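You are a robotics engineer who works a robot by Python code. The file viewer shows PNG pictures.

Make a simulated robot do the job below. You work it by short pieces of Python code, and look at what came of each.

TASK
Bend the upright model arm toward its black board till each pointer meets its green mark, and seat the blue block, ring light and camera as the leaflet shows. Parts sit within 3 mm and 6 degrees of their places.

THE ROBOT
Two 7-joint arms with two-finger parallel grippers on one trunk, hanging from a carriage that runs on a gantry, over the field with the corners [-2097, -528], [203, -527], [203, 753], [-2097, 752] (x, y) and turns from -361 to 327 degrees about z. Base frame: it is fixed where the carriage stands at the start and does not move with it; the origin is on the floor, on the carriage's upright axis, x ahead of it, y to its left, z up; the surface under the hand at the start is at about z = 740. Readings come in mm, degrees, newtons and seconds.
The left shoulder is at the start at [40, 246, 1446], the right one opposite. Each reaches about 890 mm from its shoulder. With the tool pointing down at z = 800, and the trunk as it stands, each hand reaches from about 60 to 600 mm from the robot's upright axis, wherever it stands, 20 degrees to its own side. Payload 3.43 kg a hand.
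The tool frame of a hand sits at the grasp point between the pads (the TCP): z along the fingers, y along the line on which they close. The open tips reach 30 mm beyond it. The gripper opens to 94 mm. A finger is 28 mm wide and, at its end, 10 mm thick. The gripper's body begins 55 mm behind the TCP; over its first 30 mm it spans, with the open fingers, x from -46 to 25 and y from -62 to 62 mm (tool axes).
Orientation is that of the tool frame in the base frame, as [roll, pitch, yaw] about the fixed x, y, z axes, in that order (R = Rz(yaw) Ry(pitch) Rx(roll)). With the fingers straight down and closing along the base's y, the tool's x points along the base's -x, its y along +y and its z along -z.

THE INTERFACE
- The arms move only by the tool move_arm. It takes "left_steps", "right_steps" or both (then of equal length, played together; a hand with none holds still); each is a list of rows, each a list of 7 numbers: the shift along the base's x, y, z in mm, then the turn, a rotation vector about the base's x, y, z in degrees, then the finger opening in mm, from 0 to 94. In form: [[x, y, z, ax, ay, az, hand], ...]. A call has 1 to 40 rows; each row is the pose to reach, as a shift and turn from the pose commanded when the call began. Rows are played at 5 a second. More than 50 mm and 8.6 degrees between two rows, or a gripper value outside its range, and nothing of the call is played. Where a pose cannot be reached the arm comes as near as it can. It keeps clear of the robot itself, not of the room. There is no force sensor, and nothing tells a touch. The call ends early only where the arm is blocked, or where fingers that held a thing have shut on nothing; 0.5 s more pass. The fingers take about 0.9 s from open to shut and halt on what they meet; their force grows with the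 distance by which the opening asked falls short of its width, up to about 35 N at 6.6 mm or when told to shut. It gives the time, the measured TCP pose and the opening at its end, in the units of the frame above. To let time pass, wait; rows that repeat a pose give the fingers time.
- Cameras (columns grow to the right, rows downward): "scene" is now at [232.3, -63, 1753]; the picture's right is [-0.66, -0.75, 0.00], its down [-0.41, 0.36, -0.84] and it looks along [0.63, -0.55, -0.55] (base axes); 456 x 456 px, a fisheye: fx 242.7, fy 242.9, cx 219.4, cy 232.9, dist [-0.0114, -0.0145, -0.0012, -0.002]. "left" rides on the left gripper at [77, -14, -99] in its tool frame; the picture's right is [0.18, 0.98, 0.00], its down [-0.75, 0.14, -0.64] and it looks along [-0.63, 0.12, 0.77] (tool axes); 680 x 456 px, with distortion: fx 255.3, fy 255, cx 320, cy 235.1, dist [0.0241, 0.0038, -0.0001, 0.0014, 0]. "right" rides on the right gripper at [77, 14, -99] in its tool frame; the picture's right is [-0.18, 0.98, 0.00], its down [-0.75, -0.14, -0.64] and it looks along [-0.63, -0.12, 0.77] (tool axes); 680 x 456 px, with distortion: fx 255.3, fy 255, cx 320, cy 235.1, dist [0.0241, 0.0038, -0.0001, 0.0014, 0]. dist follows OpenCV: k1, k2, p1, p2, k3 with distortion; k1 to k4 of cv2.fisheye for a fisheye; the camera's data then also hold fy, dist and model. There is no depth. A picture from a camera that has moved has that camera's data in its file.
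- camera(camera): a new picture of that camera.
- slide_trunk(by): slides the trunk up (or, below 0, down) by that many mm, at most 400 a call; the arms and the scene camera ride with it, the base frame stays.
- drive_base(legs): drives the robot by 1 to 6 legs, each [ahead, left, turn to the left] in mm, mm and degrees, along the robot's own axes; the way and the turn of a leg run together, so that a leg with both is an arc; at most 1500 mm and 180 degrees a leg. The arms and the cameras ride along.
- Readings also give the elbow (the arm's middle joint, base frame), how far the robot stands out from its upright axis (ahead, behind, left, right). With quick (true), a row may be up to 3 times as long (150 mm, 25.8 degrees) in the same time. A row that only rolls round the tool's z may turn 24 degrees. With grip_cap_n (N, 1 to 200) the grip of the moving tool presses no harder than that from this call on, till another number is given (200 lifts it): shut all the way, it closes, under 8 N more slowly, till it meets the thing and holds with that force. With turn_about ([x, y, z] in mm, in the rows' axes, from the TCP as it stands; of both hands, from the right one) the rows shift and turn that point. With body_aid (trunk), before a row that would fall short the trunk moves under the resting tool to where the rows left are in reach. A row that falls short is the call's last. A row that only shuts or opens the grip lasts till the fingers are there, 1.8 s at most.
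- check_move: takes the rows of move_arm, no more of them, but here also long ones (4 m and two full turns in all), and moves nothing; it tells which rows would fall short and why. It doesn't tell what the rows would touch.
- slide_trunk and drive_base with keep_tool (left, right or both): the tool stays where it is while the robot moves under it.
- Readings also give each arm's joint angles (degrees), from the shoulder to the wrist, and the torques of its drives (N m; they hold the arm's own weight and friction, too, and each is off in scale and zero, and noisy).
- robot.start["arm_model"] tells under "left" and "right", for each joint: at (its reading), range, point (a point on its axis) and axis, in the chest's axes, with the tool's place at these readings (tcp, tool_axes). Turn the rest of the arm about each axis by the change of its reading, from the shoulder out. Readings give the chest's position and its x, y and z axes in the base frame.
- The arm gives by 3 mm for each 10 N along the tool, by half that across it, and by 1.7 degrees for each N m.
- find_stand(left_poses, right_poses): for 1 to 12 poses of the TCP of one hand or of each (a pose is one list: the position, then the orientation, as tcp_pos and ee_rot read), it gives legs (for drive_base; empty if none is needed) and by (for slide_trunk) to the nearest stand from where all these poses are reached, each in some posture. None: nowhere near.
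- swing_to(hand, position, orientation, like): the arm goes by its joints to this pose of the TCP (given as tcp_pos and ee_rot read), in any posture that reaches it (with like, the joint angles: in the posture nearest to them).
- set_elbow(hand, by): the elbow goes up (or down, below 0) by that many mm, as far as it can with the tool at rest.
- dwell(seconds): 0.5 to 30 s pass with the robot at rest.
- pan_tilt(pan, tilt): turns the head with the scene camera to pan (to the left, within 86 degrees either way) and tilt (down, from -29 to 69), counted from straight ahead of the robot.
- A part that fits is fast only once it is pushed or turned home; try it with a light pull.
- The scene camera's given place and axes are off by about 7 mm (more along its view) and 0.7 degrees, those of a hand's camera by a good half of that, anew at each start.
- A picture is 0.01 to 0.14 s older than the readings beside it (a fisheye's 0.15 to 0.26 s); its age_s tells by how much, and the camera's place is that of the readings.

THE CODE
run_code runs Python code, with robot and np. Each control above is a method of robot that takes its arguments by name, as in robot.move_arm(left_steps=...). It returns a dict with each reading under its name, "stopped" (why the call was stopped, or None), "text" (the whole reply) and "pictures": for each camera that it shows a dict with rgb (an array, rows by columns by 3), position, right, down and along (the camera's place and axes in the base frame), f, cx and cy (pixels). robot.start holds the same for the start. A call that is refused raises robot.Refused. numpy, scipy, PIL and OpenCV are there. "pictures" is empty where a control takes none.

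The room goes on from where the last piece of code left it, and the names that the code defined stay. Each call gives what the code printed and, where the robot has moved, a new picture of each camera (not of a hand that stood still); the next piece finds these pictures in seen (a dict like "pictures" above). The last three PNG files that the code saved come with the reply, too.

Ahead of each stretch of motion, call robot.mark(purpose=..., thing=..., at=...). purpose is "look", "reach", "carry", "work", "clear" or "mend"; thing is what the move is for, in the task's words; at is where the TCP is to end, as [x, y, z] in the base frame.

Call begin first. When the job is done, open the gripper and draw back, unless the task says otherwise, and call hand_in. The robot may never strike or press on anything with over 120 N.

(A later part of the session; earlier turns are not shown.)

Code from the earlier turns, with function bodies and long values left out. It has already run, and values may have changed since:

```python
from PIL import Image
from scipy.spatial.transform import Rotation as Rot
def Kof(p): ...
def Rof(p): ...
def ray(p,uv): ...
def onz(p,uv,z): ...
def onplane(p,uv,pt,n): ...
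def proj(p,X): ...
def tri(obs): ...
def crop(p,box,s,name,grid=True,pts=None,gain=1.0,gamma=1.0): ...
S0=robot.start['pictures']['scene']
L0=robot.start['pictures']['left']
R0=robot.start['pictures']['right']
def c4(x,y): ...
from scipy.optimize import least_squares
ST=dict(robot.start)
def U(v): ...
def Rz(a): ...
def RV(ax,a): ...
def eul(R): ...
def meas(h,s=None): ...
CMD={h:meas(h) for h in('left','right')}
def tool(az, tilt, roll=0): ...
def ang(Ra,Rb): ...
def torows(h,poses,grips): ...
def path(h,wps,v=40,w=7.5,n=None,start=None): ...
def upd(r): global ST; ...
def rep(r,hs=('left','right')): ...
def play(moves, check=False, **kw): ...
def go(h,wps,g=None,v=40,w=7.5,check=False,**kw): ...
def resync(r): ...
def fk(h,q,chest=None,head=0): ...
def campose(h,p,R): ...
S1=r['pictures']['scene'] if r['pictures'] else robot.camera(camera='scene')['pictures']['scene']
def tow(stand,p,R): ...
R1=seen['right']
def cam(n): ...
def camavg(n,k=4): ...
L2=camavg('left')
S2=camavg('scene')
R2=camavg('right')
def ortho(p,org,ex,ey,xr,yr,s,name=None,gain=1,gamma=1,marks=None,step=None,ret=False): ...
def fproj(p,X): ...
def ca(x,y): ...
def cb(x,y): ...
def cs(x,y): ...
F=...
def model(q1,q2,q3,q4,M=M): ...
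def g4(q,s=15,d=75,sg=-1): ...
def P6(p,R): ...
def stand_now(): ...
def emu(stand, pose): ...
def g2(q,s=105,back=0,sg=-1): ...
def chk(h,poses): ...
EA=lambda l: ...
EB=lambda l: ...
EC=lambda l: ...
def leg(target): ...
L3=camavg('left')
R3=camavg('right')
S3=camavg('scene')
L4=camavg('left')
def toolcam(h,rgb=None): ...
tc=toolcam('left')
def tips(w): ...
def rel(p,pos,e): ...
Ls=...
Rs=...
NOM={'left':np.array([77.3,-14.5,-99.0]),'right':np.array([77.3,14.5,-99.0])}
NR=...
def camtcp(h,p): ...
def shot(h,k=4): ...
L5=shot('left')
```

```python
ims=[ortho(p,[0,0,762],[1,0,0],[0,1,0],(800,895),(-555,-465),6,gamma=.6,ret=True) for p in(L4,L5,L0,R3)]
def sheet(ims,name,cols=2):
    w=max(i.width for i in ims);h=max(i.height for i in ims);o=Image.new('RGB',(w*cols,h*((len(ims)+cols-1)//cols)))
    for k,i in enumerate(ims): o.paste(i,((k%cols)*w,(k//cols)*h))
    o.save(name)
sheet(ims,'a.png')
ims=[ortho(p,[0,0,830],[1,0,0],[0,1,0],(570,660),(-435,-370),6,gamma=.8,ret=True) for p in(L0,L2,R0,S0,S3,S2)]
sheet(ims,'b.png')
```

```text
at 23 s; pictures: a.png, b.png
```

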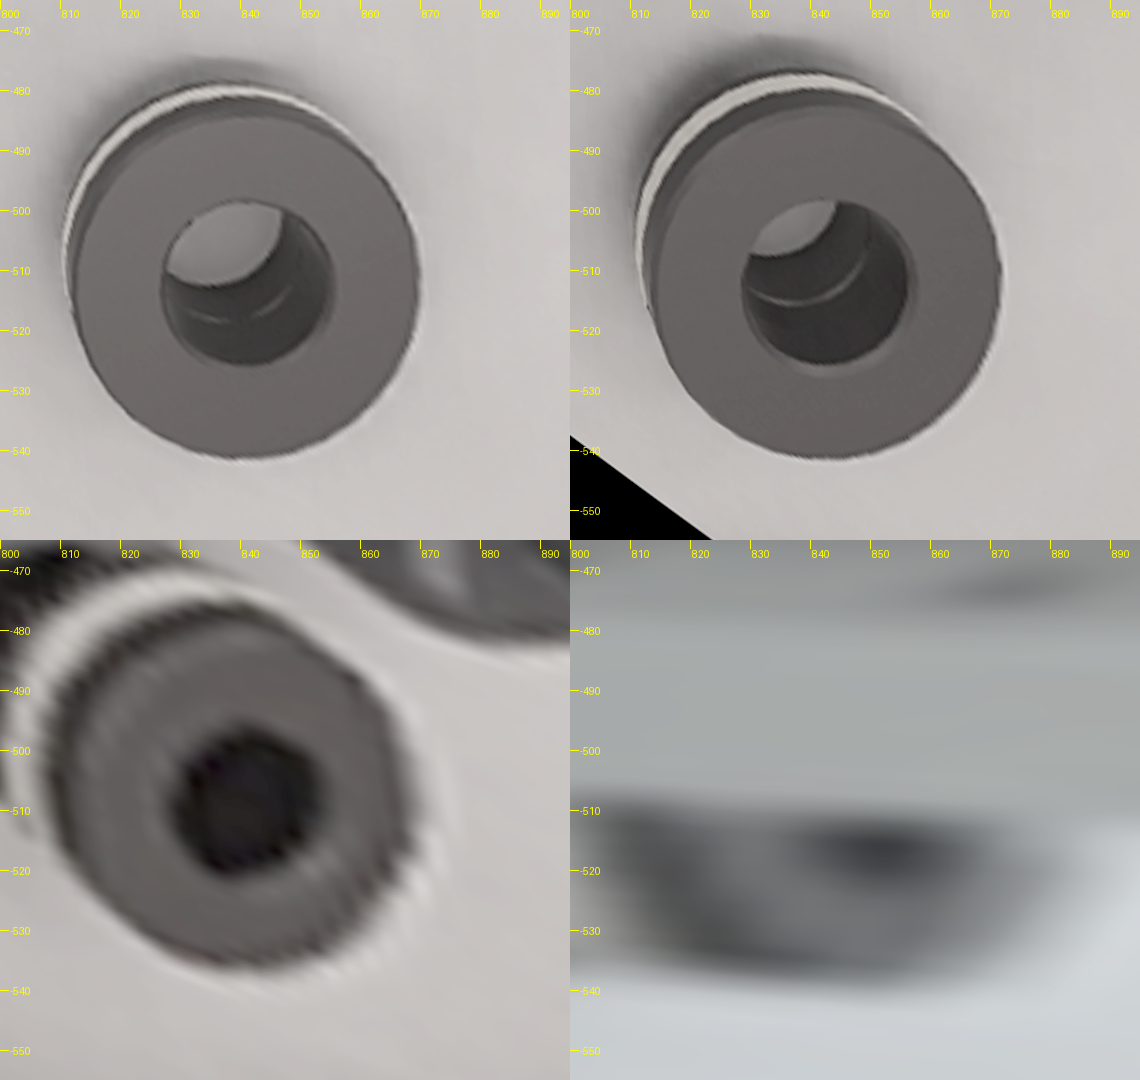

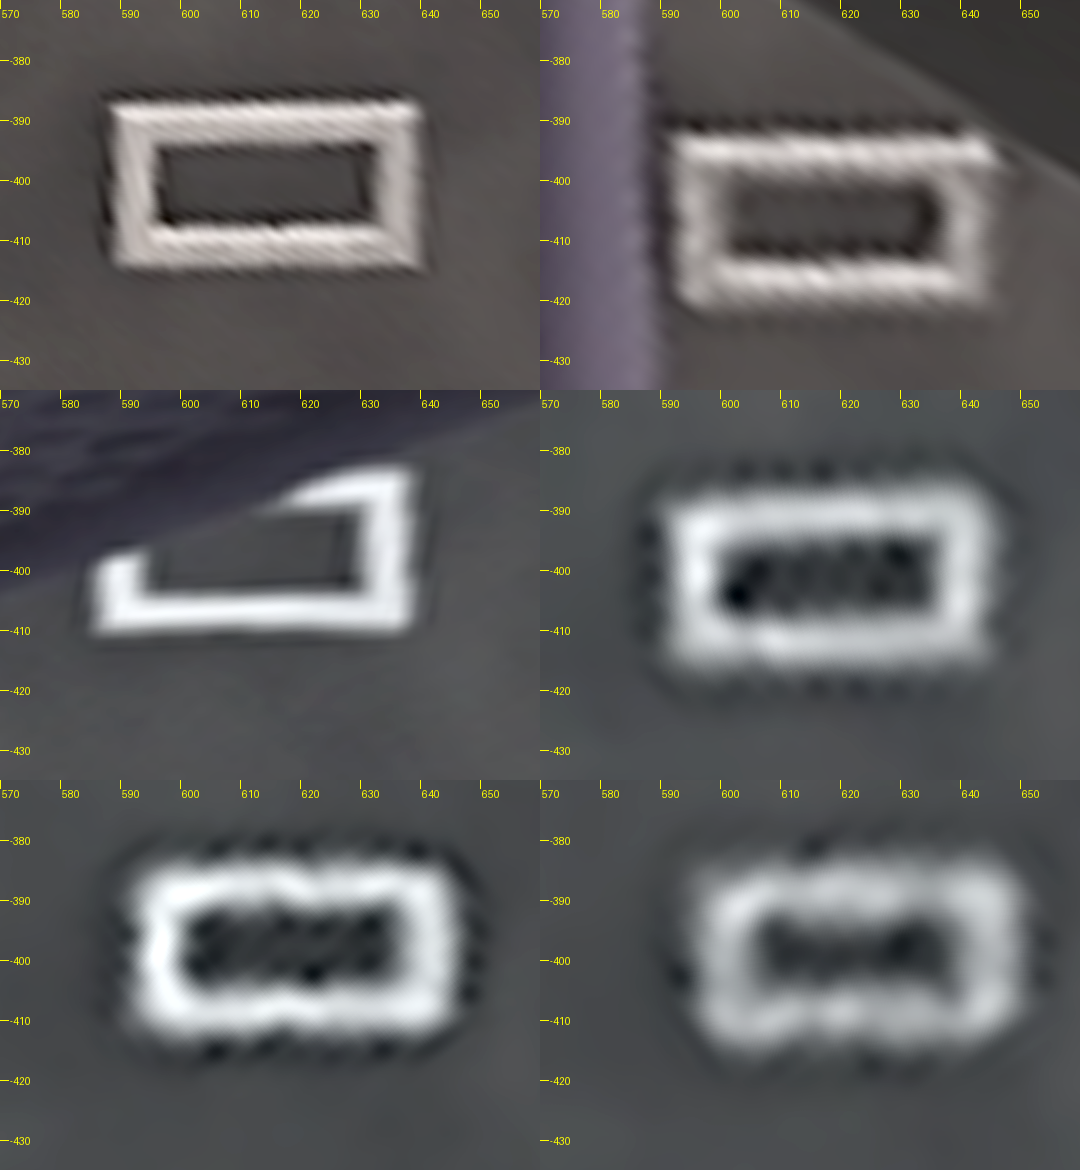

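```python
PR={}  # name:(prior mean, sigma)
def par(n,v,s): PR[n]=(np.atleast_1d(np.array(v,float)),np.atleast_1d(np.array(s,float))*np.ones(np.size(v)))
par('m_left',[0]*6,[2.2,2.2,3.5,.3,.3,.3]);par('m_right',[0]*6,[2.2,2.2,3.5,.3,.3,.3]);par('m_scene',[0]*6,[4,4,7,.5,.5,.5])
PIC={}
def addpic(n,p,s=(.8,.08)):
    PIC[n]=p;par('p_'+n,[0]*6,[s[0]]*3+[s[1]]*3)
for n in 'L0 L2 L3 L4 L5 R0 R1 R2 R3'.split(): addpic(n,globals()[n])
for n in 'S0 S1 S2 S3'.split(): addpic(n,globals()[n],(1,.12))
for h in('left','right'):
    d=dict(robot.start['pictures'][h]);d.update(position=NOM[h],right=NR[h][:,0],down=NR[h][:,1],along=NR[h][:,2],cam=h);addpic('T'+h,d,(.4,.04))
def cor(p,V=None,n=None):
    V=V or VAL;m=V['m_'+p['cam']];R=Rof(p);pos=p['position']+R@m[:3];R=R@Rot.from_rotvec(np.radians(m[3:])).as_matrix()
    if n: e=V['p_'+n];pos=pos+e[:3];R=Rot.from_rotvec(np.radians(e[3:])).as_matrix()@R
    return dict(p,position=pos,right=R[:,0],down=R[:,1],along=R[:,2])
OBS=[]
def ob(n,fn,uv,s=.4,tag=''): OBS.append((n,fn,np.array(uv,float),s,tag))
def pt(name,obs,s=.5):
    if name not in PR: par(name,tri([(PIC[n],uv) for n,uv in obs])[0],50)
    for n,uv in obs: ob(n,lambda V,name=name:V[name],uv,s,name)
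VAL={}
def solve(show=True):
    global VAL,SIG
    names=list(PR);idx=np.cumsum([0]+[len(PR[n][0]) for n in names])
    x0=np.concatenate([np.atleast_1d(VAL.get(n,PR[n][0])) for n in names]);mu=np.concatenate([PR[n][0] for n in names]);sg=np.concatenate([PR[n][1] for n in names])
    un=lambda x:{n:(x[a:b] if b-a>1 else x[a]) for n,a,b in zip(names,idx,idx[1:])}
    G={}
    for o in OBS: G.setdefault(o[0],[]).append(o)
    def res(x):
        V=un(x);out=[(x-mu)/sg]
        for n,os in G.items():
            e=(fproj(cor(PIC[n],V,n),np.array([o[1](V) for o in os]))-np.array([o[2] for o in os]))/np.array([o[3] for o in os])[:,None]
            e=e.ravel();out.append(np.sign(e)*np.sqrt(8*(np.sqrt(1+e*e/4)-1)))
        return np.concatenate(out)
    r=least_squares(res,x0,x_scale='jac',max_nfev=25,ftol=1e-5);VAL=un(r.x);SIG=un(np.sqrt(np.diag(np.linalg.inv(r.jac.T@r.jac))))
    if show:
        print('cost',r.cost,'n',2*len(OBS))
        for n,os in G.items():
            e=fproj(cor(PIC[n],VAL,n),np.array([o[1](VAL) for o in os]))-np.array([o[2] for o in os])
            print(n,len(os),'rms %.2f'%np.sqrt((e**2).mean()),VAL['p_'+n],[(o[4],x.round(1).tolist()) for o,x in zip(os,e) if np.abs(x).max()>2.5*o[3]])
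def pv(*ns):
    for n in ns: print(n,np.round(VAL[n],2),'+-',np.round(SIG[n],2))
def Z(o,s): return lambda x,y:(o[0]+x/s-.5,o[1]+y/s-.5)
# model
for n,v,s in [('b',[340,-461],20),('zb',804,20),('rb',44,10),('g1',90,10),('q1',132,10),('q2',0,2),('q3',0,2),('q4',0,2),('z2',888,20),('L2',160,20),('L3',140,20),
 ('c2',16,15),('c3',44,15),('c4',70,15),('e2',-14,15),('e3',13,15),('e4',40,15),('r2',36,10),('r3',30,10),('r4',28,10),('g2',110,30),('g3',85,30),('g4',30,30),('rs',34,5),('zs',836,10),('rt',30,5),('a2',80,30),('a3',0,30),('t2',24,5),('t3',20,5)]: par(n,v,s)
def hv(a): return np.array([np.cos(np.radians(a)),np.sin(np.radians(a)),0])
def Q(V,st): return [V[k] for k in st]
st0=('q1','q2','q3','q4')
def jp(V,st,j,off,r=0,a=0,child=False):
    # point on joint j: offset along n, radius r, angle a from the parent's (or child's) 'down' toward the back
    q=Q(V,st);n=hv(q[0]);f=np.array([n[1],-n[0],0]);zz=np.array([0,0,1.])
    u=lambda a:np.sin(np.radians(a))*f+np.cos(np.radians(a))*zz
    P=np.r_[V['b'],V['z2']]
    if j>2:P=P+V['L2']*u(q[1])
    if j>3:P=P+V['L3']*u(q[1]+q[2])
    return P+off*n-r*u(sum(q[1:j-1+child])+a)
def baseticks(n,z,d,s=.35):
    for k,xy in d.items(): ob(n,lambda V,k=k:np.r_[V['b'],V['zb']]+V['rb']*hv(V['g1']+15*k),z(*xy),s,'bt%d'%k)
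def ticks(n,st,j,z,d,s=.35):
    for k,xy in d.items(): ob(n,lambda V,k=k:jp(V,st,j,V['e%d'%j],V['r%d'%j],V['ph%d'%j]+15*k),z(*xy),s,'t%d_%d'%(j,k))
def cap(n,st,j,uv,s=.35): ob(n,lambda V:jp(V,st,j,V['c%d'%j]),uv,s,'cap%d'%j)
def green(n,st,j,uv,s=.35): ob(n,lambda V:jp(V,st,j,V['e%d'%j],V['r%d'%j]-V['dg'],V['g%d'%j]),uv,s,'green%d'%j)
def ptip(n,st,j,uv,s=.5): ob(n,lambda V:jp(V,st,j,V['c%d'%j]-V['dc'],V['t%d'%j],V['a%d'%j],True),uv,s,'tip%d'%j)
for j in(2,3,4): par('ph%d'%j,0,15)
par('dg',1,1);par('dc',1.5,1);par('gb',90,10)
z=Z((455,72),11)
baseticks('L2',z,{1:(681,647),2:(738,523),3:(769,406),4:(770,297),5:(746,214),6:(695,165),7:(627,146),8:(545,165),-1:(525,852),-2:(434,922),-3:(352,966),-4:(283,977),-5:(219,972),-6:(168,936)})
gb=lambda V:np.r_[V['b'],V['zb']]+(V['rb']-V['dg'])*hv(V['gb'])
sb=lambda V:np.r_[V['b'],V['zb']+.5]+V['rs']*hv(V['q1']);stp=lambda V:np.r_[V['b'],V['zs']]+V['rs']*hv(V['q1']);tp=lambda V:np.r_[V['b'],V['zs']+1]+V['rt']*hv(V['q1'])
ob('L2',gb,z(597,751),.3,'gb');ob('L2',sb,z(692,442),.4,'sb');ob('L2',stp,z(457,393),.4,'st');ob('L2',tp,z(385,409),.5,'tp')
z=Z((255,35),11)
ticks('L2',st0,3,z,{1:(783,485),0:(790,568),-1:(768,649),-2:(727,718),-3:(673,775),-4:(603,812),-5:(521,828),-6:(439,825),-7:(358,800),-8:(285,748)})
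cap('L2',st0,3,z(497,311));ptip('L2',st0,3,z(735,371))
ticks('L2',st0,4,ca,{4:(620,12),3:(643,38),1:(671,100),0:(672,131),-1:(665,162),-2:(650,187),-3:(629,206),-4:(600,218),-5:(568,222),-6:(534,218),-7:(501,206),-8:(470,187),-9:(443,162)})
cap('L2',st0,4,ca(472,-3),2)
ticks('L2',st0,2,cb,{-9:(349,491),-8:(373,506),-7:(402,514),-6:(429,514),-5:(456,506),-4:(482,493),-3:(502,472),-2:(517,450)})
cap('L2',st0,2,cb(470,356));ptip('L2',st0,2,cb(503,275))
z=Z((255,0),5)
baseticks('R3',z,{2:(396,82),3:(372,68),4:(337,57),5:(296,54),6:(248,59),7:(199,71),8:(154,88),9:(116,110),10:(88,135),11:(73,159),12:(70,180),13:(77,198)})
ob('R3',gb,z(394,127),.4,'gb');ob('R3',sb,z(347,88),.4,'sb');ob('R3',stp,z(366,216),.4,'st');ob('R3',tp,z(353,247),.6,'tp')
cap('R3',st0,2,z(335,495));cap('R3',st0,3,z(506,1079));green('R3',st0,2,z(180,559));green('R3',st0,3,z(370,1109));ptip('R3',st0,2,z(271,462));ptip('R3',st0,3,z(495,1012))
for j in(2,3,4):
    for n,(p,uv) in zip(('S0','S1','S2'),F['j%d'%j]): cap(n,st0,j,uv,.4)
for n,(p,uv) in zip(('S0','S1','S2'),F['green']): ob(n,gb,uv,.4,'gb')
o=lambda n,x,y,z:(n,fproj(PIC[n],[[x,y,z]])[0])
pt('frame',[o('L0',614.3,-400.7,830),o('L2',618.5,-406.3,830),o('R0',611.7,-396.8,830),o('S0',618,-401,830),o('S3',619,-398.2,830),o('S2',623,-399,830),('S1',(116,284.8))],.3)
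pt('ring',[o('L4',841.2,-512.7,762),o('L5',843,-512.6,762),o('L0',841,-509.3,762),o('R3',852,-516,762),o('S3',864,-511,748),('S0',(205.2,314.3))],.4)
pt('blk',[o('L4',860.8,-403.8,752),o('L5',861.8,-402.8,752),o('S3',873,-400,748)],.4)
pt('corner',[('S0',c4(714,716)),('L2',cb(915,108)),('R2',(589.5,192))],.7)
pt('screw',[('S0',(294.7,389.5)),('L2',cb(900,161)),('R2',(601,187.3))],.5)
par('tipx',13.5,.7);par('tipz',30,.7);par('tipw',0,.7)
def tipob(h,w,sy,sx,uv,s=.5): ob('T'+h,lambda V:np.array([sx*V['tipx'],sy*(w/2+V['tipw']),V['tipz']]),uv,s,'tip')
z=Z((215,155),6);tipob('left',49.6,-1,1,z(377,96));tipob('left',49.6,1,1,z(920,186));tipob('left',49.6,1,-1,z(841,412),.8)
z=Z((140,150),8);tipob('left',94.2,-1,1,z(767,110));tipob('left',94.2,-1,-1,z(778,452),.8)
z=Z((375,180),8);tipob('left',94.2,1,1,z(243,95));tipob('left',94.2,1,-1,z(104,385),.8)
import time;t=time.time();solve();print(time.time()-t)
pv(*[n for n in PR if not n.startswith('p_')])
```

```text
cost 49.52778387835125 n 234
L2 57 rms 0.23 [ 0.02  0.07 -0.42  0.02 -0.   -0.01] []
R3 23 rms 0.43 [ 0.01 -0.04  0.32  0.02 -0.    0.03] [('tp', [-1.0, -2.1])]
S0 8 rms 0.26 [ 0.19  0.03 -0.19  0.   -0.   -0.04] []
S1 5 rms 0.20 [ 0.2  -0.23  0.12 -0.03  0.01  0.06] []
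S2 5 rms 0.26 [-0.29  0.04  0.06  0.02  0.01 -0.08] []
L0 2 rms 0.22 [-0.05 -0.04  0.17 -0.02 -0.03  0.  ] []
R0 1 rms 0.01 [ 0.01  0.05  0.03  0.   -0.    0.  ] []
S3 3 rms 0.08 [-0.07  0.13 -0.03  0.03  0.02  0.  ] []
L4 2 rms 0.04 [ 0.43  0.38  0.03  0.01 -0.01  0.01] []
L5 2 rms 0.03 [-0.34 -0.45 -0.01 -0.01  0.01 -0.01] []
R2 2 rms 0.13 [-0.09  0.04 -0.13  0.01  0.02  0.  ] []
Tleft 7 rms 0.24 [ 0.08 -0.06  0.07 -0.    0.    0.  ] []
6.033618450164795
m_left [ 0.89 -1.49 -1.79 -0.26 -0.11  0.15] +- [0.53 0.72 0.85 0.16 0.12 0.11]
m_right [-0.09  1.59  2.84  0.08  0.21  0.29] +- [1.59 1.25 1.57 0.14 0.16 0.13]
m_scene [-1.8   1.59  1.81 -0.34  0.63  0.55] +- [2.17 2.65 2.33 0.17 0.14 0.16]
b [ 332.64 -449.46] +- [0.89 1.06]
zb 811.47 +- 1.24
rb 41.91 +- 0.18
g1 89.93 +- 0.22
q1 134.73 +- 0.36
q2 -0.01 +- 0.15
q3 -0.04 +- 0.31
q4 0.0 +- 2.0
z2 890.95 +- 1.08
L2 158.75 +- 0.65
L3 139.54 +- 0.77
c2 13.04 +- 0.42
c3 40.67 +- 0.63
c4 63.87 +- 1.1
e2 -15.01 +- 0.48
e3 12.42 +- 0.68
e4 40.21 +- 1.21
r2 36.03 +- 0.25
r3 30.32 +- 0.2
r4 24.7 +- 0.17
g2 104.79 +- 0.86
g3 90.92 +- 1.35
g4 30.0 +- 30.0
rs 34.71 +- 0.3
zs 837.88 +- 1.21
rt 28.71 +- 0.64
a2 74.32 +- 1.19
a3 -0.4 +- 1.47
t2 24.73 +- 0.51
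t3 20.61 +- 0.46
ph2 15.1 +- 0.45
ph3 0.08 +- 0.31
ph4 -0.26 +- 0.35
dg 2.07 +- 0.31
dc 0.62 +- 0.46
gb 90.0 +- 0.42
frame [ 609.25 -397.75  835.06] +- [1.21 1.   1.32]
ring [ 838.84 -509.5   766.37] +- [1.13 1.33 1.86]
blk [ 860.02 -402.75  752.31] +- [1.8  0.73 3.33]
corner [ 258.39 -523.88  752.38] +- [1.18 2.21 2.04]
screw [ 269.78 -512.34  754.28] +- [1.1  2.09 1.92]
tipx 13.71 +- 0.2
tipz 29.77 +- 0.63
tipw 0.7 +- 0.26
at 23 s; pictures: none, as the robot has not moved
```

```python
r=go('left',[([859.5,-403.3,776],tool(-7.7,0))],v=10)
r=play({'left':([CMD['left']],0)},grip_cap_n=18)
L6=shot('left')
crop(L6,(270,150,380,260),9,'a.png',gamma=.7)
```

```text
stopped: None t 23.9 robot [199.4, -93.8, -79.5] chest [199.0, -98.9, 1354.6]
left [ 859.9 -402.6  775.6] [-179.7, 0.0, 172.5] grip 39.6 | off [ 0.4  0.7 -0.4] [-0.3   0.04  0.2 ] 
  q [20.2, 38.8, 8.1, 39.8, -61.3, -52.4, 103.3] tq [12.33, 14.19, 3.16, 6.58, 0.05, 0.0, -0.03] elbow [680.8, -170.4, 1121.3]
stopped: None t 25.9 robot [199.4, -93.8, -79.5] chest [199.1, -98.9, 1354.6]
left [ 860.2 -402.3  775.4] [-179.7, 0.1, 172.5] grip 12.8 | off [ 0.7  1.  -0.6] [-0.31 -0.06  0.2 ] 
  q [20.2, 38.8, 8.1, 39.8, -61.2, -52.4, 103.2] tq [12.71, 14.16, 3.39, 6.16, 0.01, -0.14, 0.0] elbow [680.8, -170.4, 1121.3]
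left cam-derived tcp - cmd [ 0.44  1.22 -0.45] [-0.17 -0.12  0.07]  read - cmd [ 0.7  1.  -0.6]
at 26 s; pictures: scene, left, a.png
```

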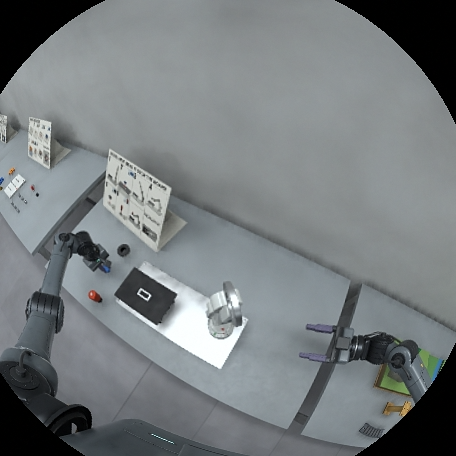

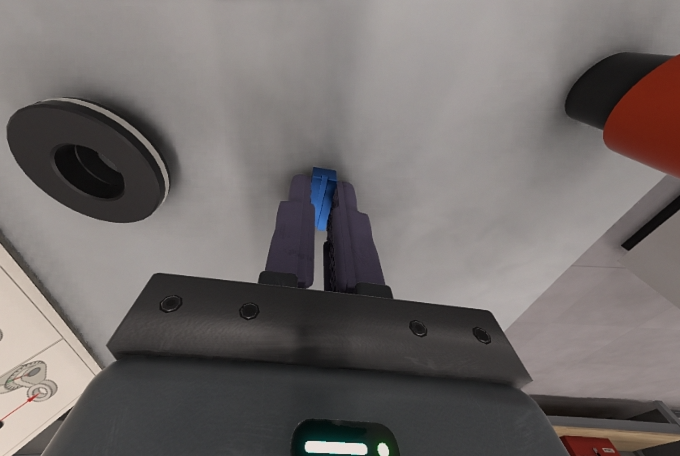

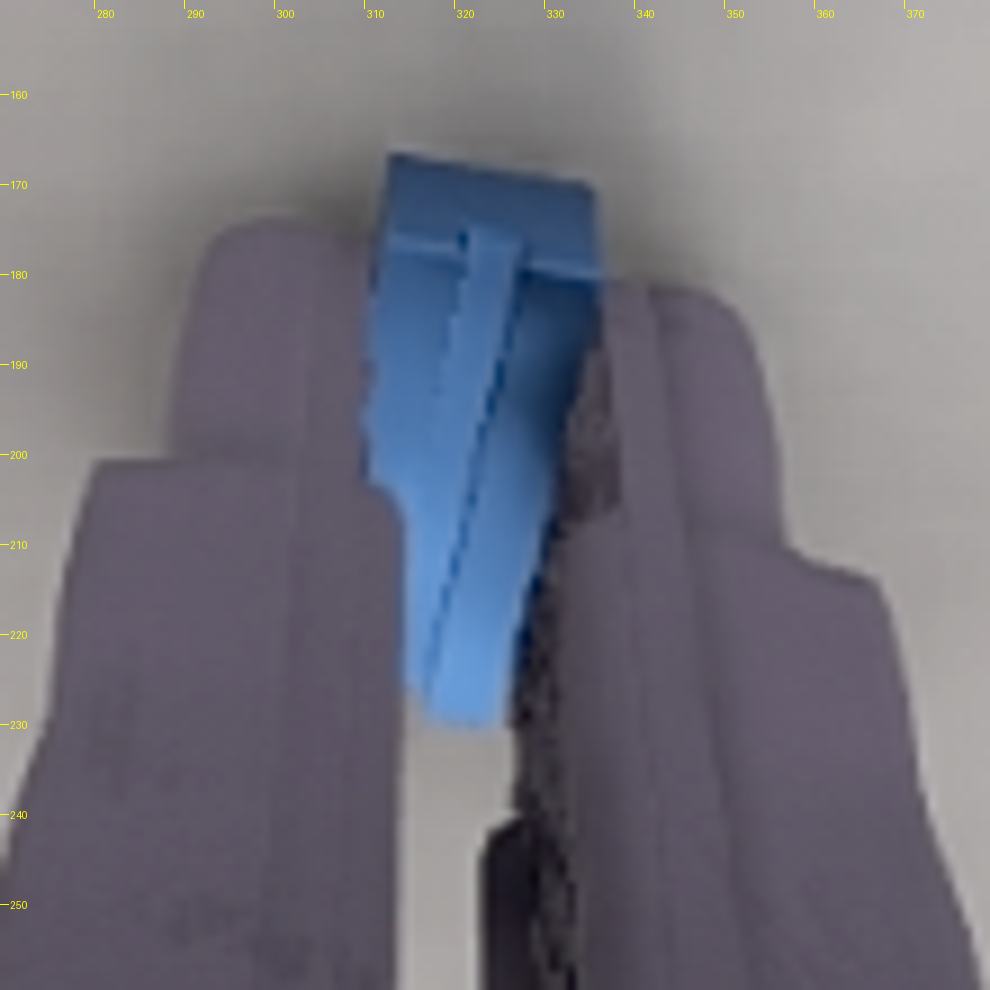

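```python
robot.mark(purpose="carry",thing="blue block",at=[609,-398,869])
W=[([850,-403,840],tool(-6,0)),([770,-401,900],tool(-3,0)),([609,-398.5,897],tool(0,0))]
r=go('left',W,v=35,check=True)
if 'every row' in r['text']:
    r=go('left',W,v=35)
    L7=shot('left');crop(L7,(270,120,380,240),9,'a.png',gamma=.7)
```

```text
every row is in reach
stopped: None t 30.4 robot [199.4, -93.8, -79.5] chest [199.0, -98.9, 1354.4]
left [ 609.6 -398.1  896.1] [-179.9, 0.2, -180.0] grip 12.8 | off [ 0.6  0.4 -0.9] [-0.1 -0.2 -0. ] 
  q [-6.4, -3.5, 19.2, 113.6, -4.7, -106.3, 64.7] tq [7.81, 1.71, -0.45, 8.8, 0.04, -0.17, -0.03] elbow [435.8, -87.0, 1015.1]
left cam-derived tcp - cmd [-0.72  0.47  0.12] [-0.09 -0.18  0.09]  read - cmd [ 0.6  0.4 -0.9]
at 30 s; pictures: scene, left, a.png
```

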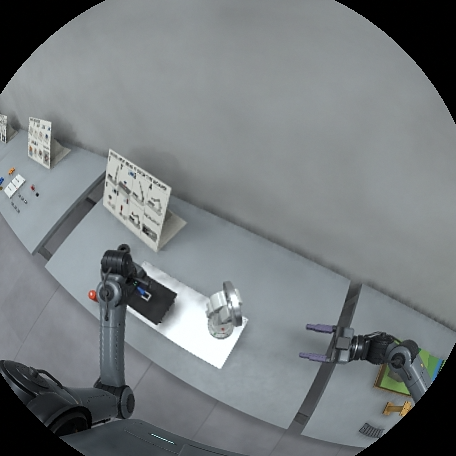

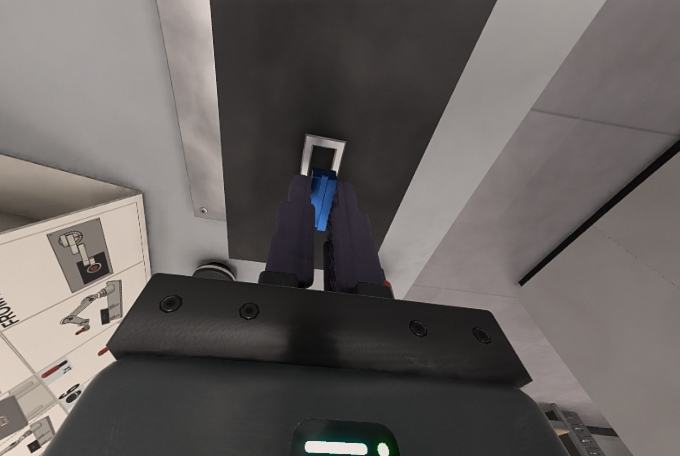

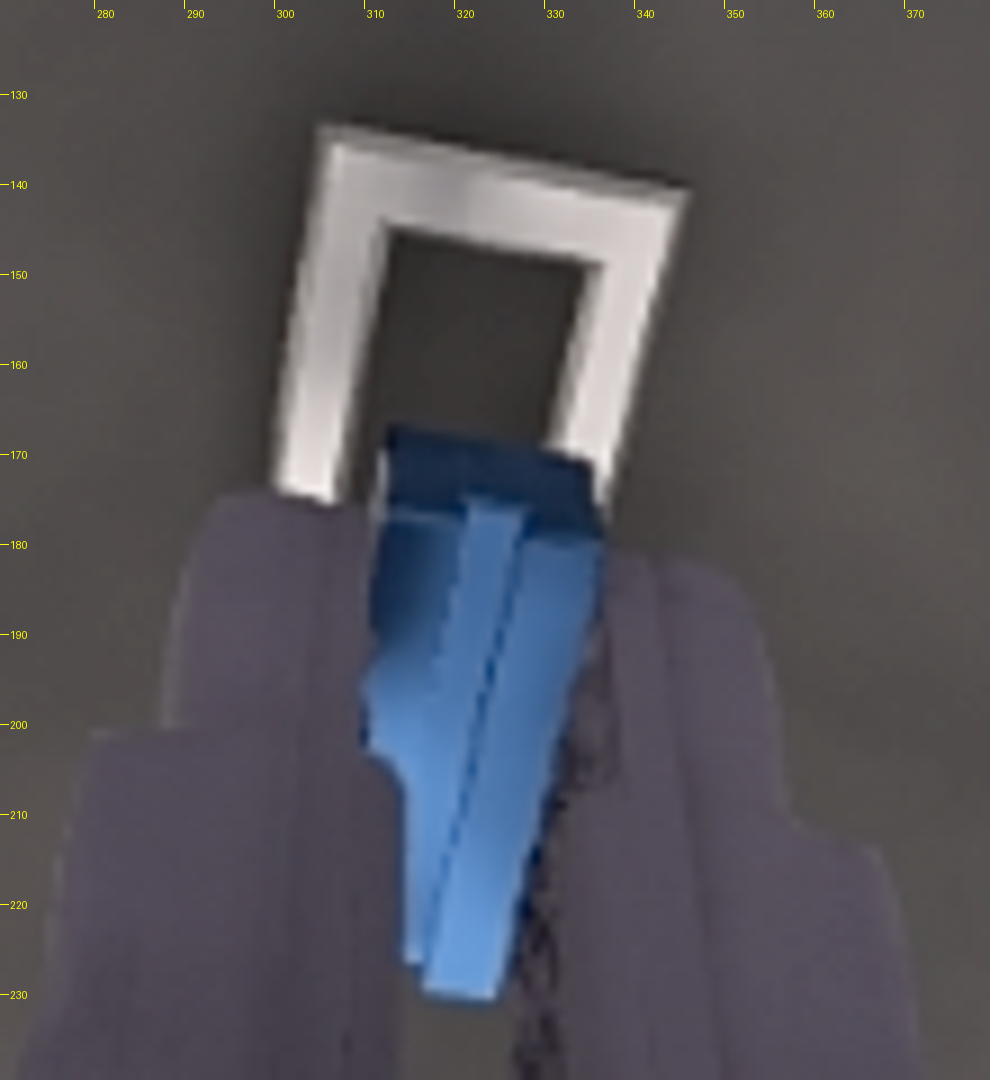

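```python
addpic('L6',L6);addpic('L7',L7)
ims=[ortho(L6,[0,0,762],[1,0,0],[0,1,0],(800,895),(-555,-465),6,gamma=.6,ret=True)]
for p in(L7,R0,R1): ims.append(ortho(cor(p),[0,0,753],[1,0,0],[0,1,0],(690,750),(-540,-485),9,gamma=1 if p is L7 else 3,ret=True))
sheet(ims,'a.png')
ims=[ortho(cor(p),[0,0,834],[1,0,0],[0,1,0],(495,725),(-475,-320),3,gamma=.7,ret=True) for p in(L7,L0,R1,R0)]
sheet(ims,'b.png')
c=cor(L7)
sheet([ortho(c,[0,0,z],[1,0,0],[0,1,0],(578,638),(-416,-380),16,gamma=.6,ret=True,step=2) for z in(836,897-34.5,897-22.5)],'c.png',1)
```

```text
at 30 s; pictures: a.png, b.png, c.png
```

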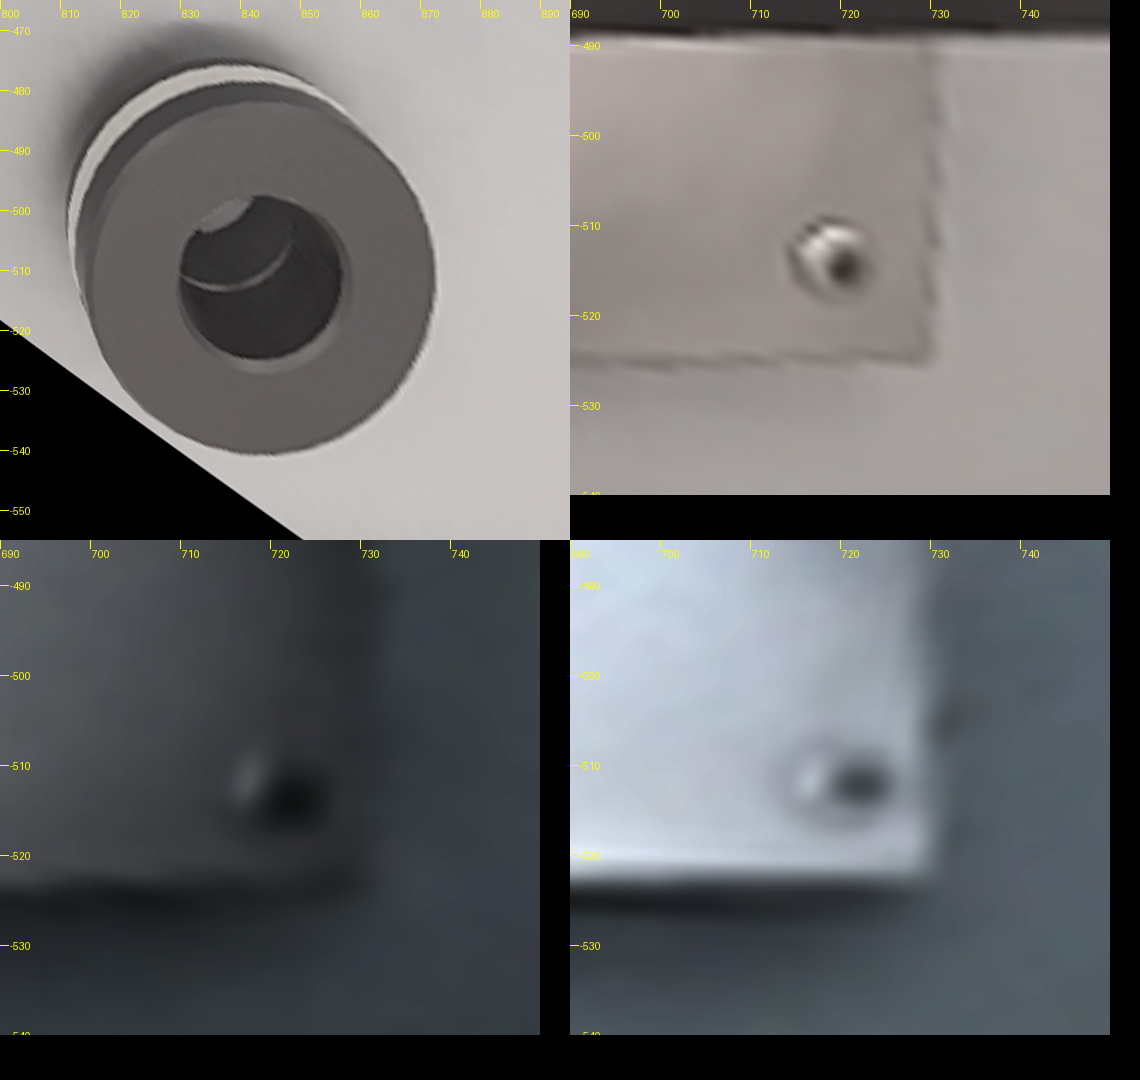

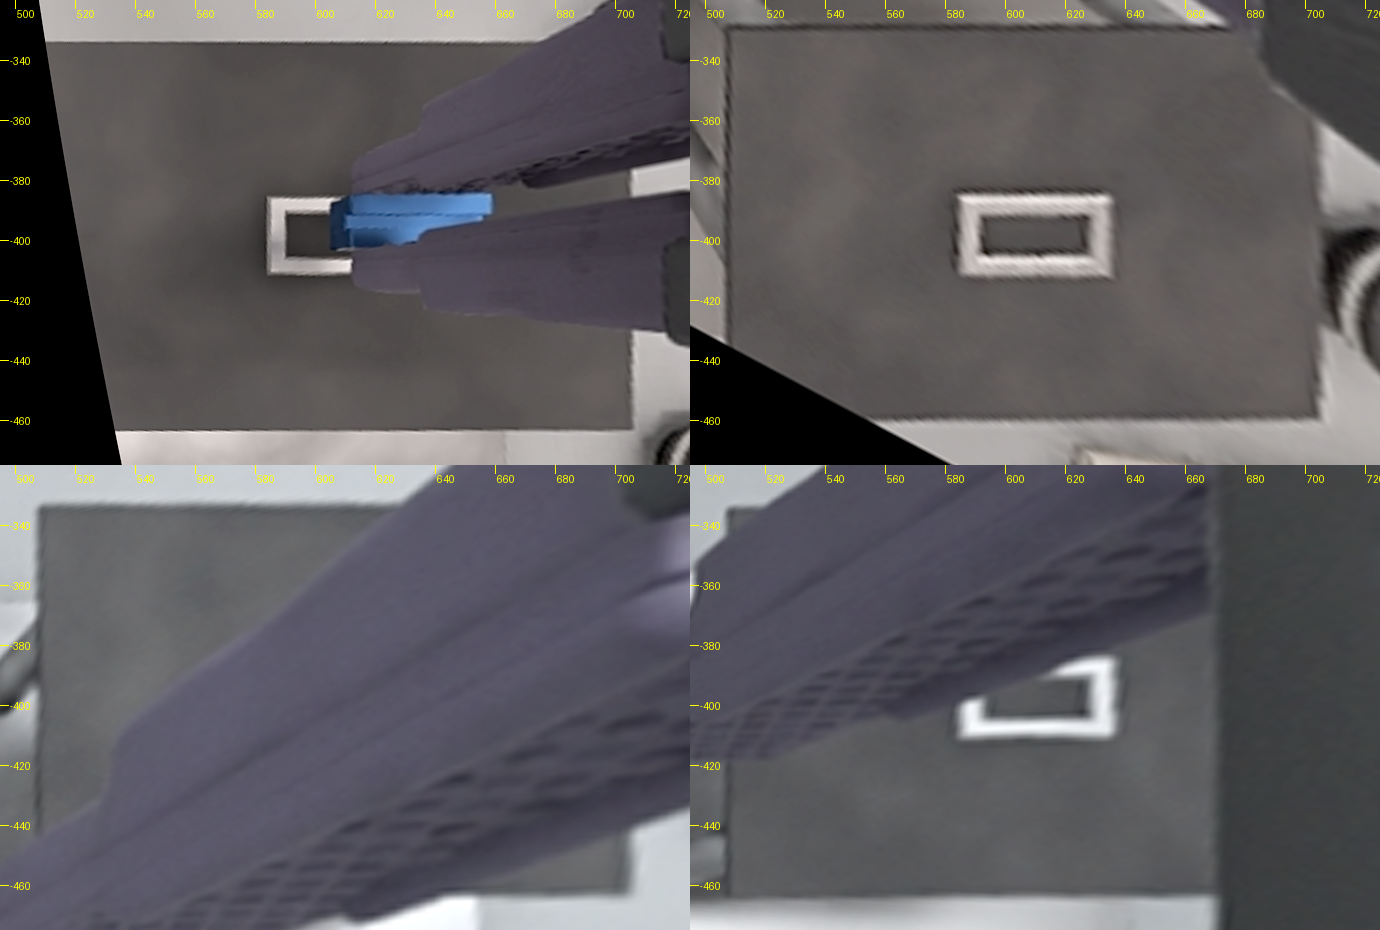

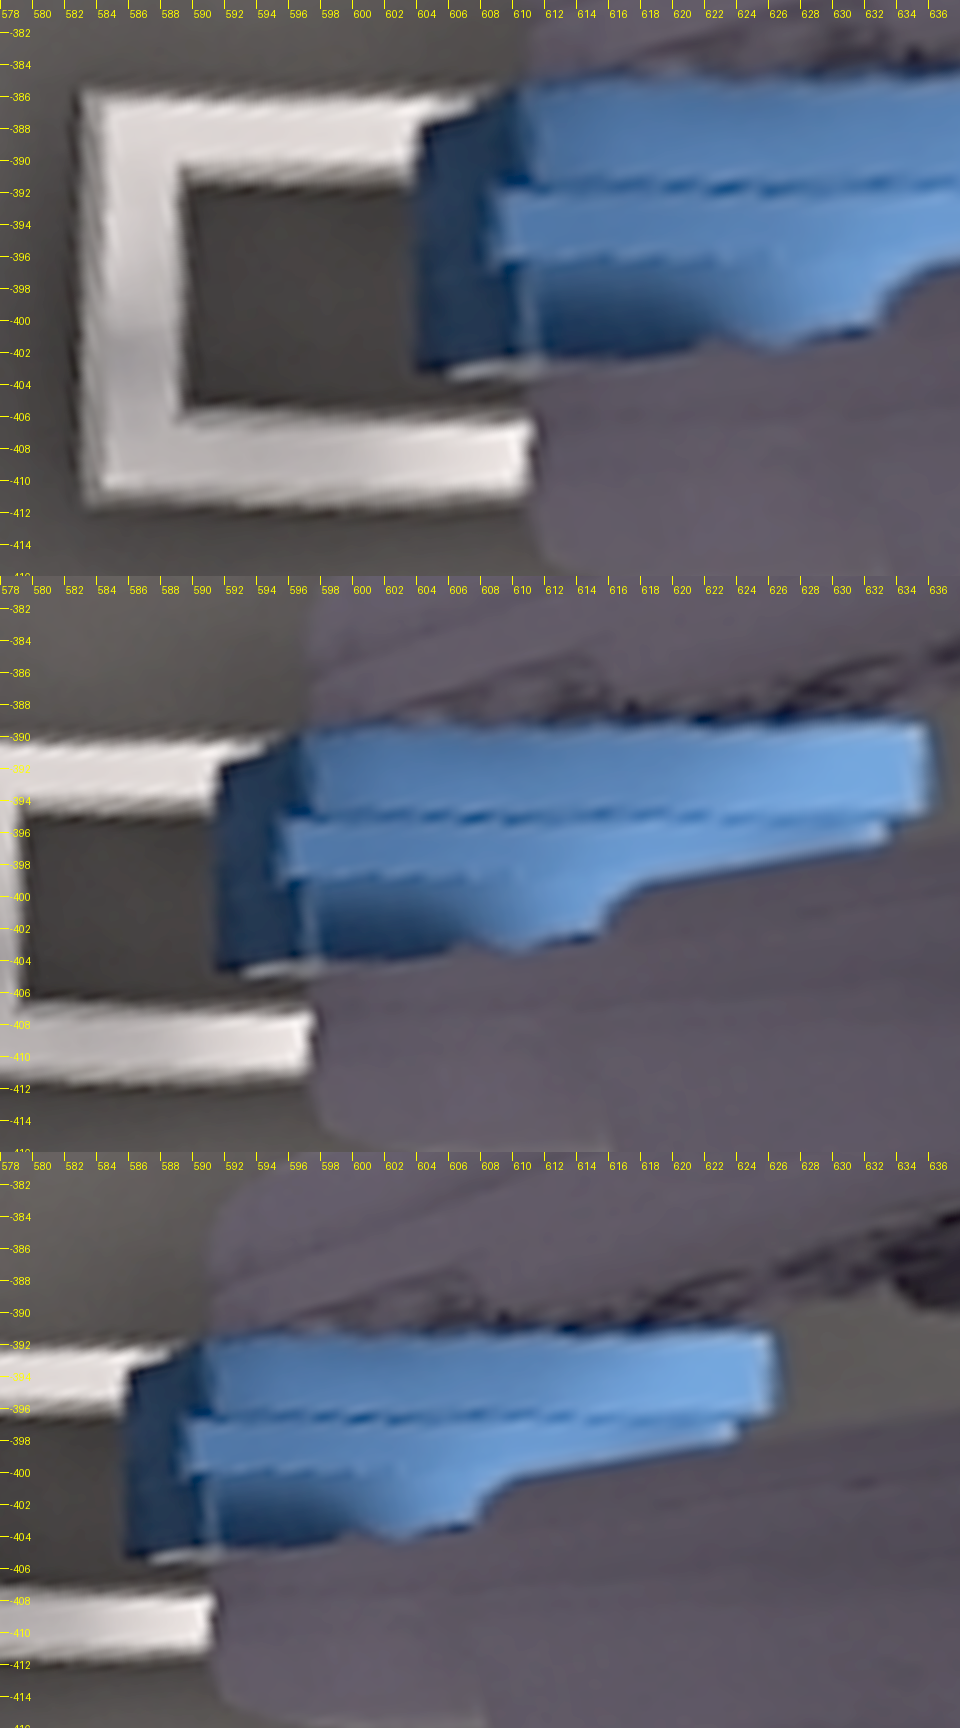

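```python
oc=lambda n,x,y,z:(n,fproj(cor(PIC[n]),[[x,y,z]])[0])
pt('ring',[o('L6',843.8,-511.9,762)],.4)
pt('screw2',[oc('L7',720.2,-514.7,753),oc('R0',723.7,-514,753),oc('R1',722.2,-512.2,753)],.4)
pt('corner2',[oc('L7',730.3,-525,753),oc('R0',731,-523,753),oc('R1',730,-522.8,753)],.5)
pt('bc1',[oc('L7',705.5,-463,834),oc('L0',705.5,-459.5,834),oc('R1',705.5,-463,834)],.5)
pt('bc2',[oc('L0',506.5,-328.5,834),oc('R1',507.5,-333.5,834),oc('R0',507,-334.5,834)],.5)
ob('L7',lambda V:V['frame']+[-V['fl'],0,2],oc('L7',584.5,-398.65,836)[1],.3,'fnear');par('fl',23.6,.4)
ob('L6',lambda V:V['blk'],oc('L7',608.8,-398.1,874.5)[1],.6,'blk')
solve();pv('m_left','m_right','b','frame','ring','blk','screw2','corner2','corner','bc1','bc2','L2','L3','z2','fl')
```

```text
cost 54.66438729876586 n 264
L2 57 rms 0.23 [-0.09 -0.04 -0.62  0.03  0.01 -0.02] []
R3 23 rms 0.44 [-0.09  0.08  0.33  0.02 -0.    0.04] [('tp', [-1.0, -2.1])]
S0 8 rms 0.25 [ 0.18  0.04 -0.19  0.01 -0.   -0.04] []
S1 5 rms 0.21 [ 0.21 -0.26  0.12 -0.04  0.02  0.06] []
S2 5 rms 0.26 [-0.27  0.04  0.04  0.02  0.01 -0.08] []
L0 4 rms 0.19 [-0.17 -0.17  0.18 -0.03 -0.02  0.  ] []
R0 4 rms 0.21 [-0.11  0.23 -0.01  0.02  0.02  0.  ] []
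S3 3 rms 0.12 [-0.11  0.12 -0.    0.03  0.01  0.  ] []
L4 2 rms 0.07 [ 0.81  0.44  0.02  0.01 -0.03  0.02] []
L5 2 rms 0.08 [-0.02 -0.33 -0.34 -0.    0.   -0.01] []
R2 2 rms 0.13 [-0.1   0.02 -0.13  0.01  0.02 -0.  ] []
Tleft 7 rms 0.24 [ 0.12 -0.13  0.11  0.    0.    0.  ] []
L6 2 rms 0.12 [-0.94 -0.48  0.45 -0.02  0.01 -0.02] []
L7 4 rms 0.16 [ 0.62  0.58  0.13  0.02 -0.02  0.  ] []
R1 4 rms 0.19 [ 0.11 -0.3  -0.   -0.03 -0.02 -0.01] []
m_left [ 0.88 -1.24 -1.83 -0.22 -0.08  0.18] +- [0.51 0.68 0.83 0.14 0.11 0.1 ]
m_right [-0.2   1.56  2.33  0.12  0.15  0.29] +- [1.44 1.19 1.39 0.13 0.14 0.12]
b [ 332.42 -449.72] +- [0.84 0.95]
frame [ 608.94 -397.91  834.55] +- [0.89 0.67 1.04]
ring [ 839.77 -510.21  764.87] +- [1.   1.18 1.56]
blk [ 860.78 -402.56  751.52] +- [1.49 0.63 2.5 ]
screw2 [ 720.44 -513.69  754.09] +- [2.11 1.16 2.44]
corner2 [ 730.26 -523.86  753.44] +- [2.39 1.29 2.68]
corner [ 257.98 -523.88  751.78] +- [1.11 2.06 1.96]
bc1 [ 709.03 -463.13  831.34] +- [1.55 0.98 1.42]
bc2 [ 509.07 -332.11  830.02] +- [0.94 0.78 1.21]
L2 158.94 +- 0.61
L3 139.66 +- 0.74
z2 890.38 +- 0.93
fl 23.8 +- 0.36
at 30 s; pictures: none, as the robot has not moved
```

```python
r=go('left',[([608.1,-398.9,873],tool(0,0))],v=10)
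L8=shot('left');c=cor(L8)
sheet([ortho(c,[0,0,z],[1,0,0],[0,1,0],(578,638),(-416,-380),16,gamma=.6,ret=True,step=2) for z in(835,873-35.5)],'c.png',1)
```

```text
stopped: None t 31.5 robot [199.4, -93.8, -79.5] chest [199.0, -98.9, 1354.4]
left [ 609.9 -398.2  872. ] [-180.0, 0.2, -180.0] grip 12.8 | off [ 1.8  0.7 -1. ] [-0.  -0.2  0. ] 
  q [-7.2, -3.4, 18.9, 110.4, -4.5, -102.4, 64.8] tq [7.16, 1.98, -0.55, 9.09, 0.03, -0.01, -0.08] elbow [434.0, -81.8, 1013.3]
left cam-derived tcp - cmd [1.02 1.79 0.55] [ 0.02 -0.18 -0.03]  read - cmd [ 1.8  0.7 -1. ]
at 32 s; pictures: scene, left, c.png
```

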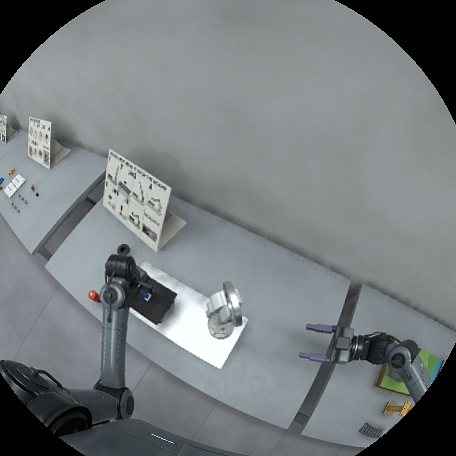

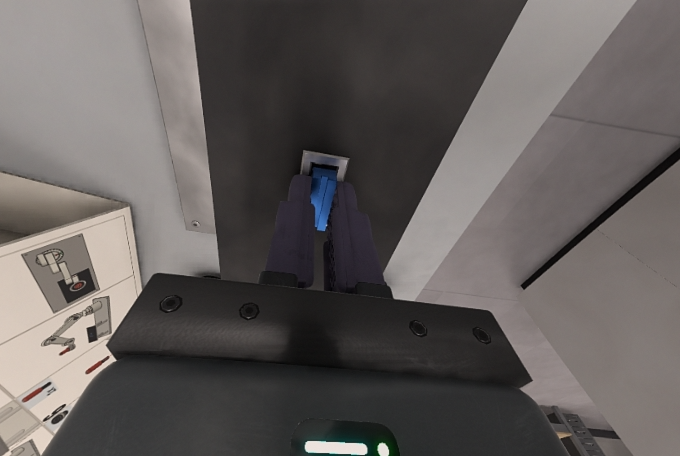

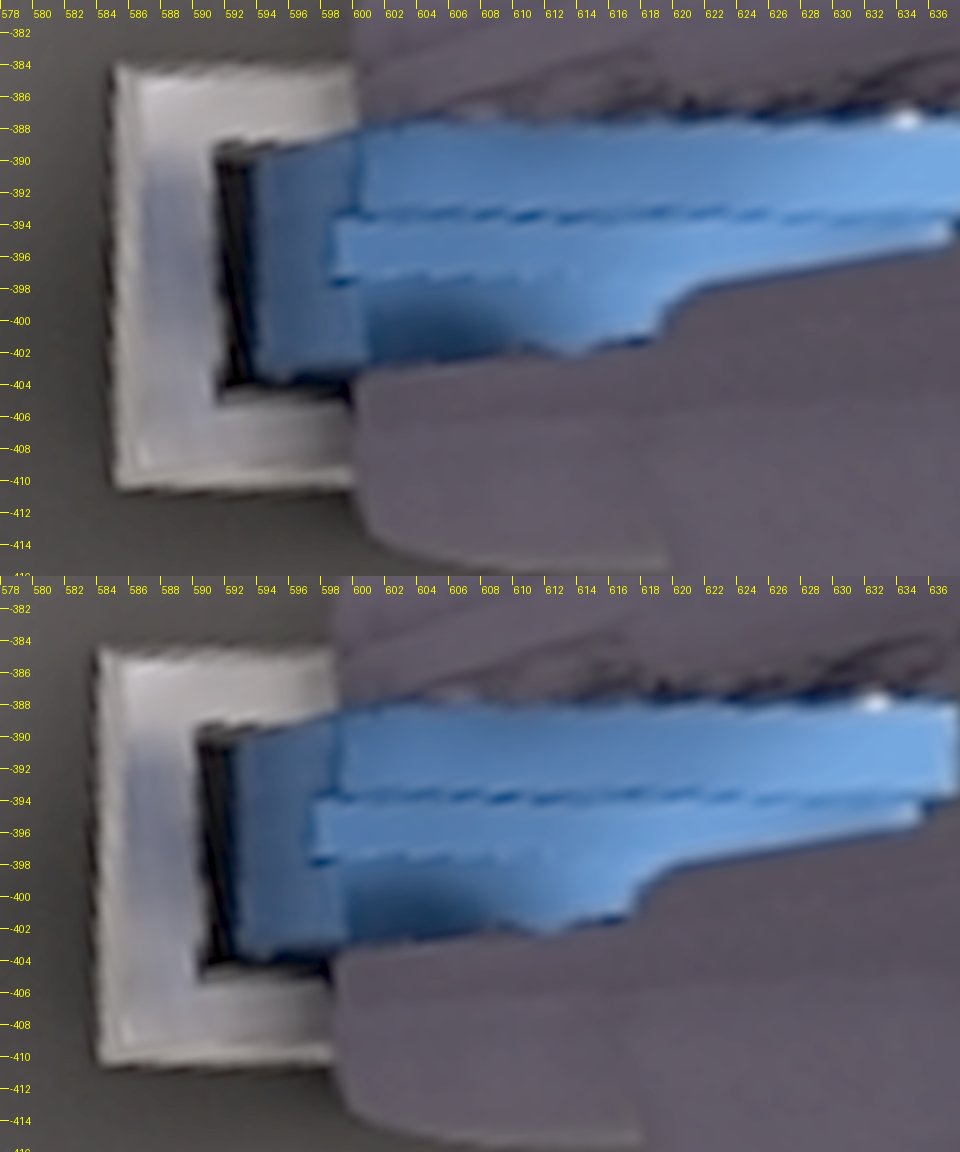

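```python
r=go('left',[([608.0,-399.0,865.3],tool(0,0))],v=4)
L9=shot('left')
def cmdcam(p):
    h=p['cam'];t,R=p['cmd'];C=R@NR[h];return dict(p,position=t+R@NOM[h],right=C[:,0],down=C[:,1],along=C[:,2])
sheet([ortho(cor(cmdcam(p)),[0,0,835],[1,0,0],[0,1,0],(578,638),(-416,-380),16,gamma=.6,ret=True,step=2) for p in(L7,L8,L9)],'c.png',1)
```

```text
stopped: None t 32.2 robot [199.3, -93.7, -79.5] chest [199.0, -98.5, 1354.6]
left [ 609.5 -399.   868.4] [179.9, 0.1, 180.0] grip 12.8 | off [1.5 0.  3.1] [ 0.1 -0.1  0. ] 
  q [-7.1, -3.4, 18.9, 109.5, -4.4, -101.7, 64.8] tq [6.91, 2.37, -0.37, 6.74, 0.09, 0.77, 0.03] elbow [434.0, -81.8, 1013.3]
left cam-derived tcp - cmd [0.12 1.9  3.53] [ 0.07 -0.01 -0.02]  read - cmd [1.5 0.  3.1]
at 32 s; pictures: scene, left, c.png
```

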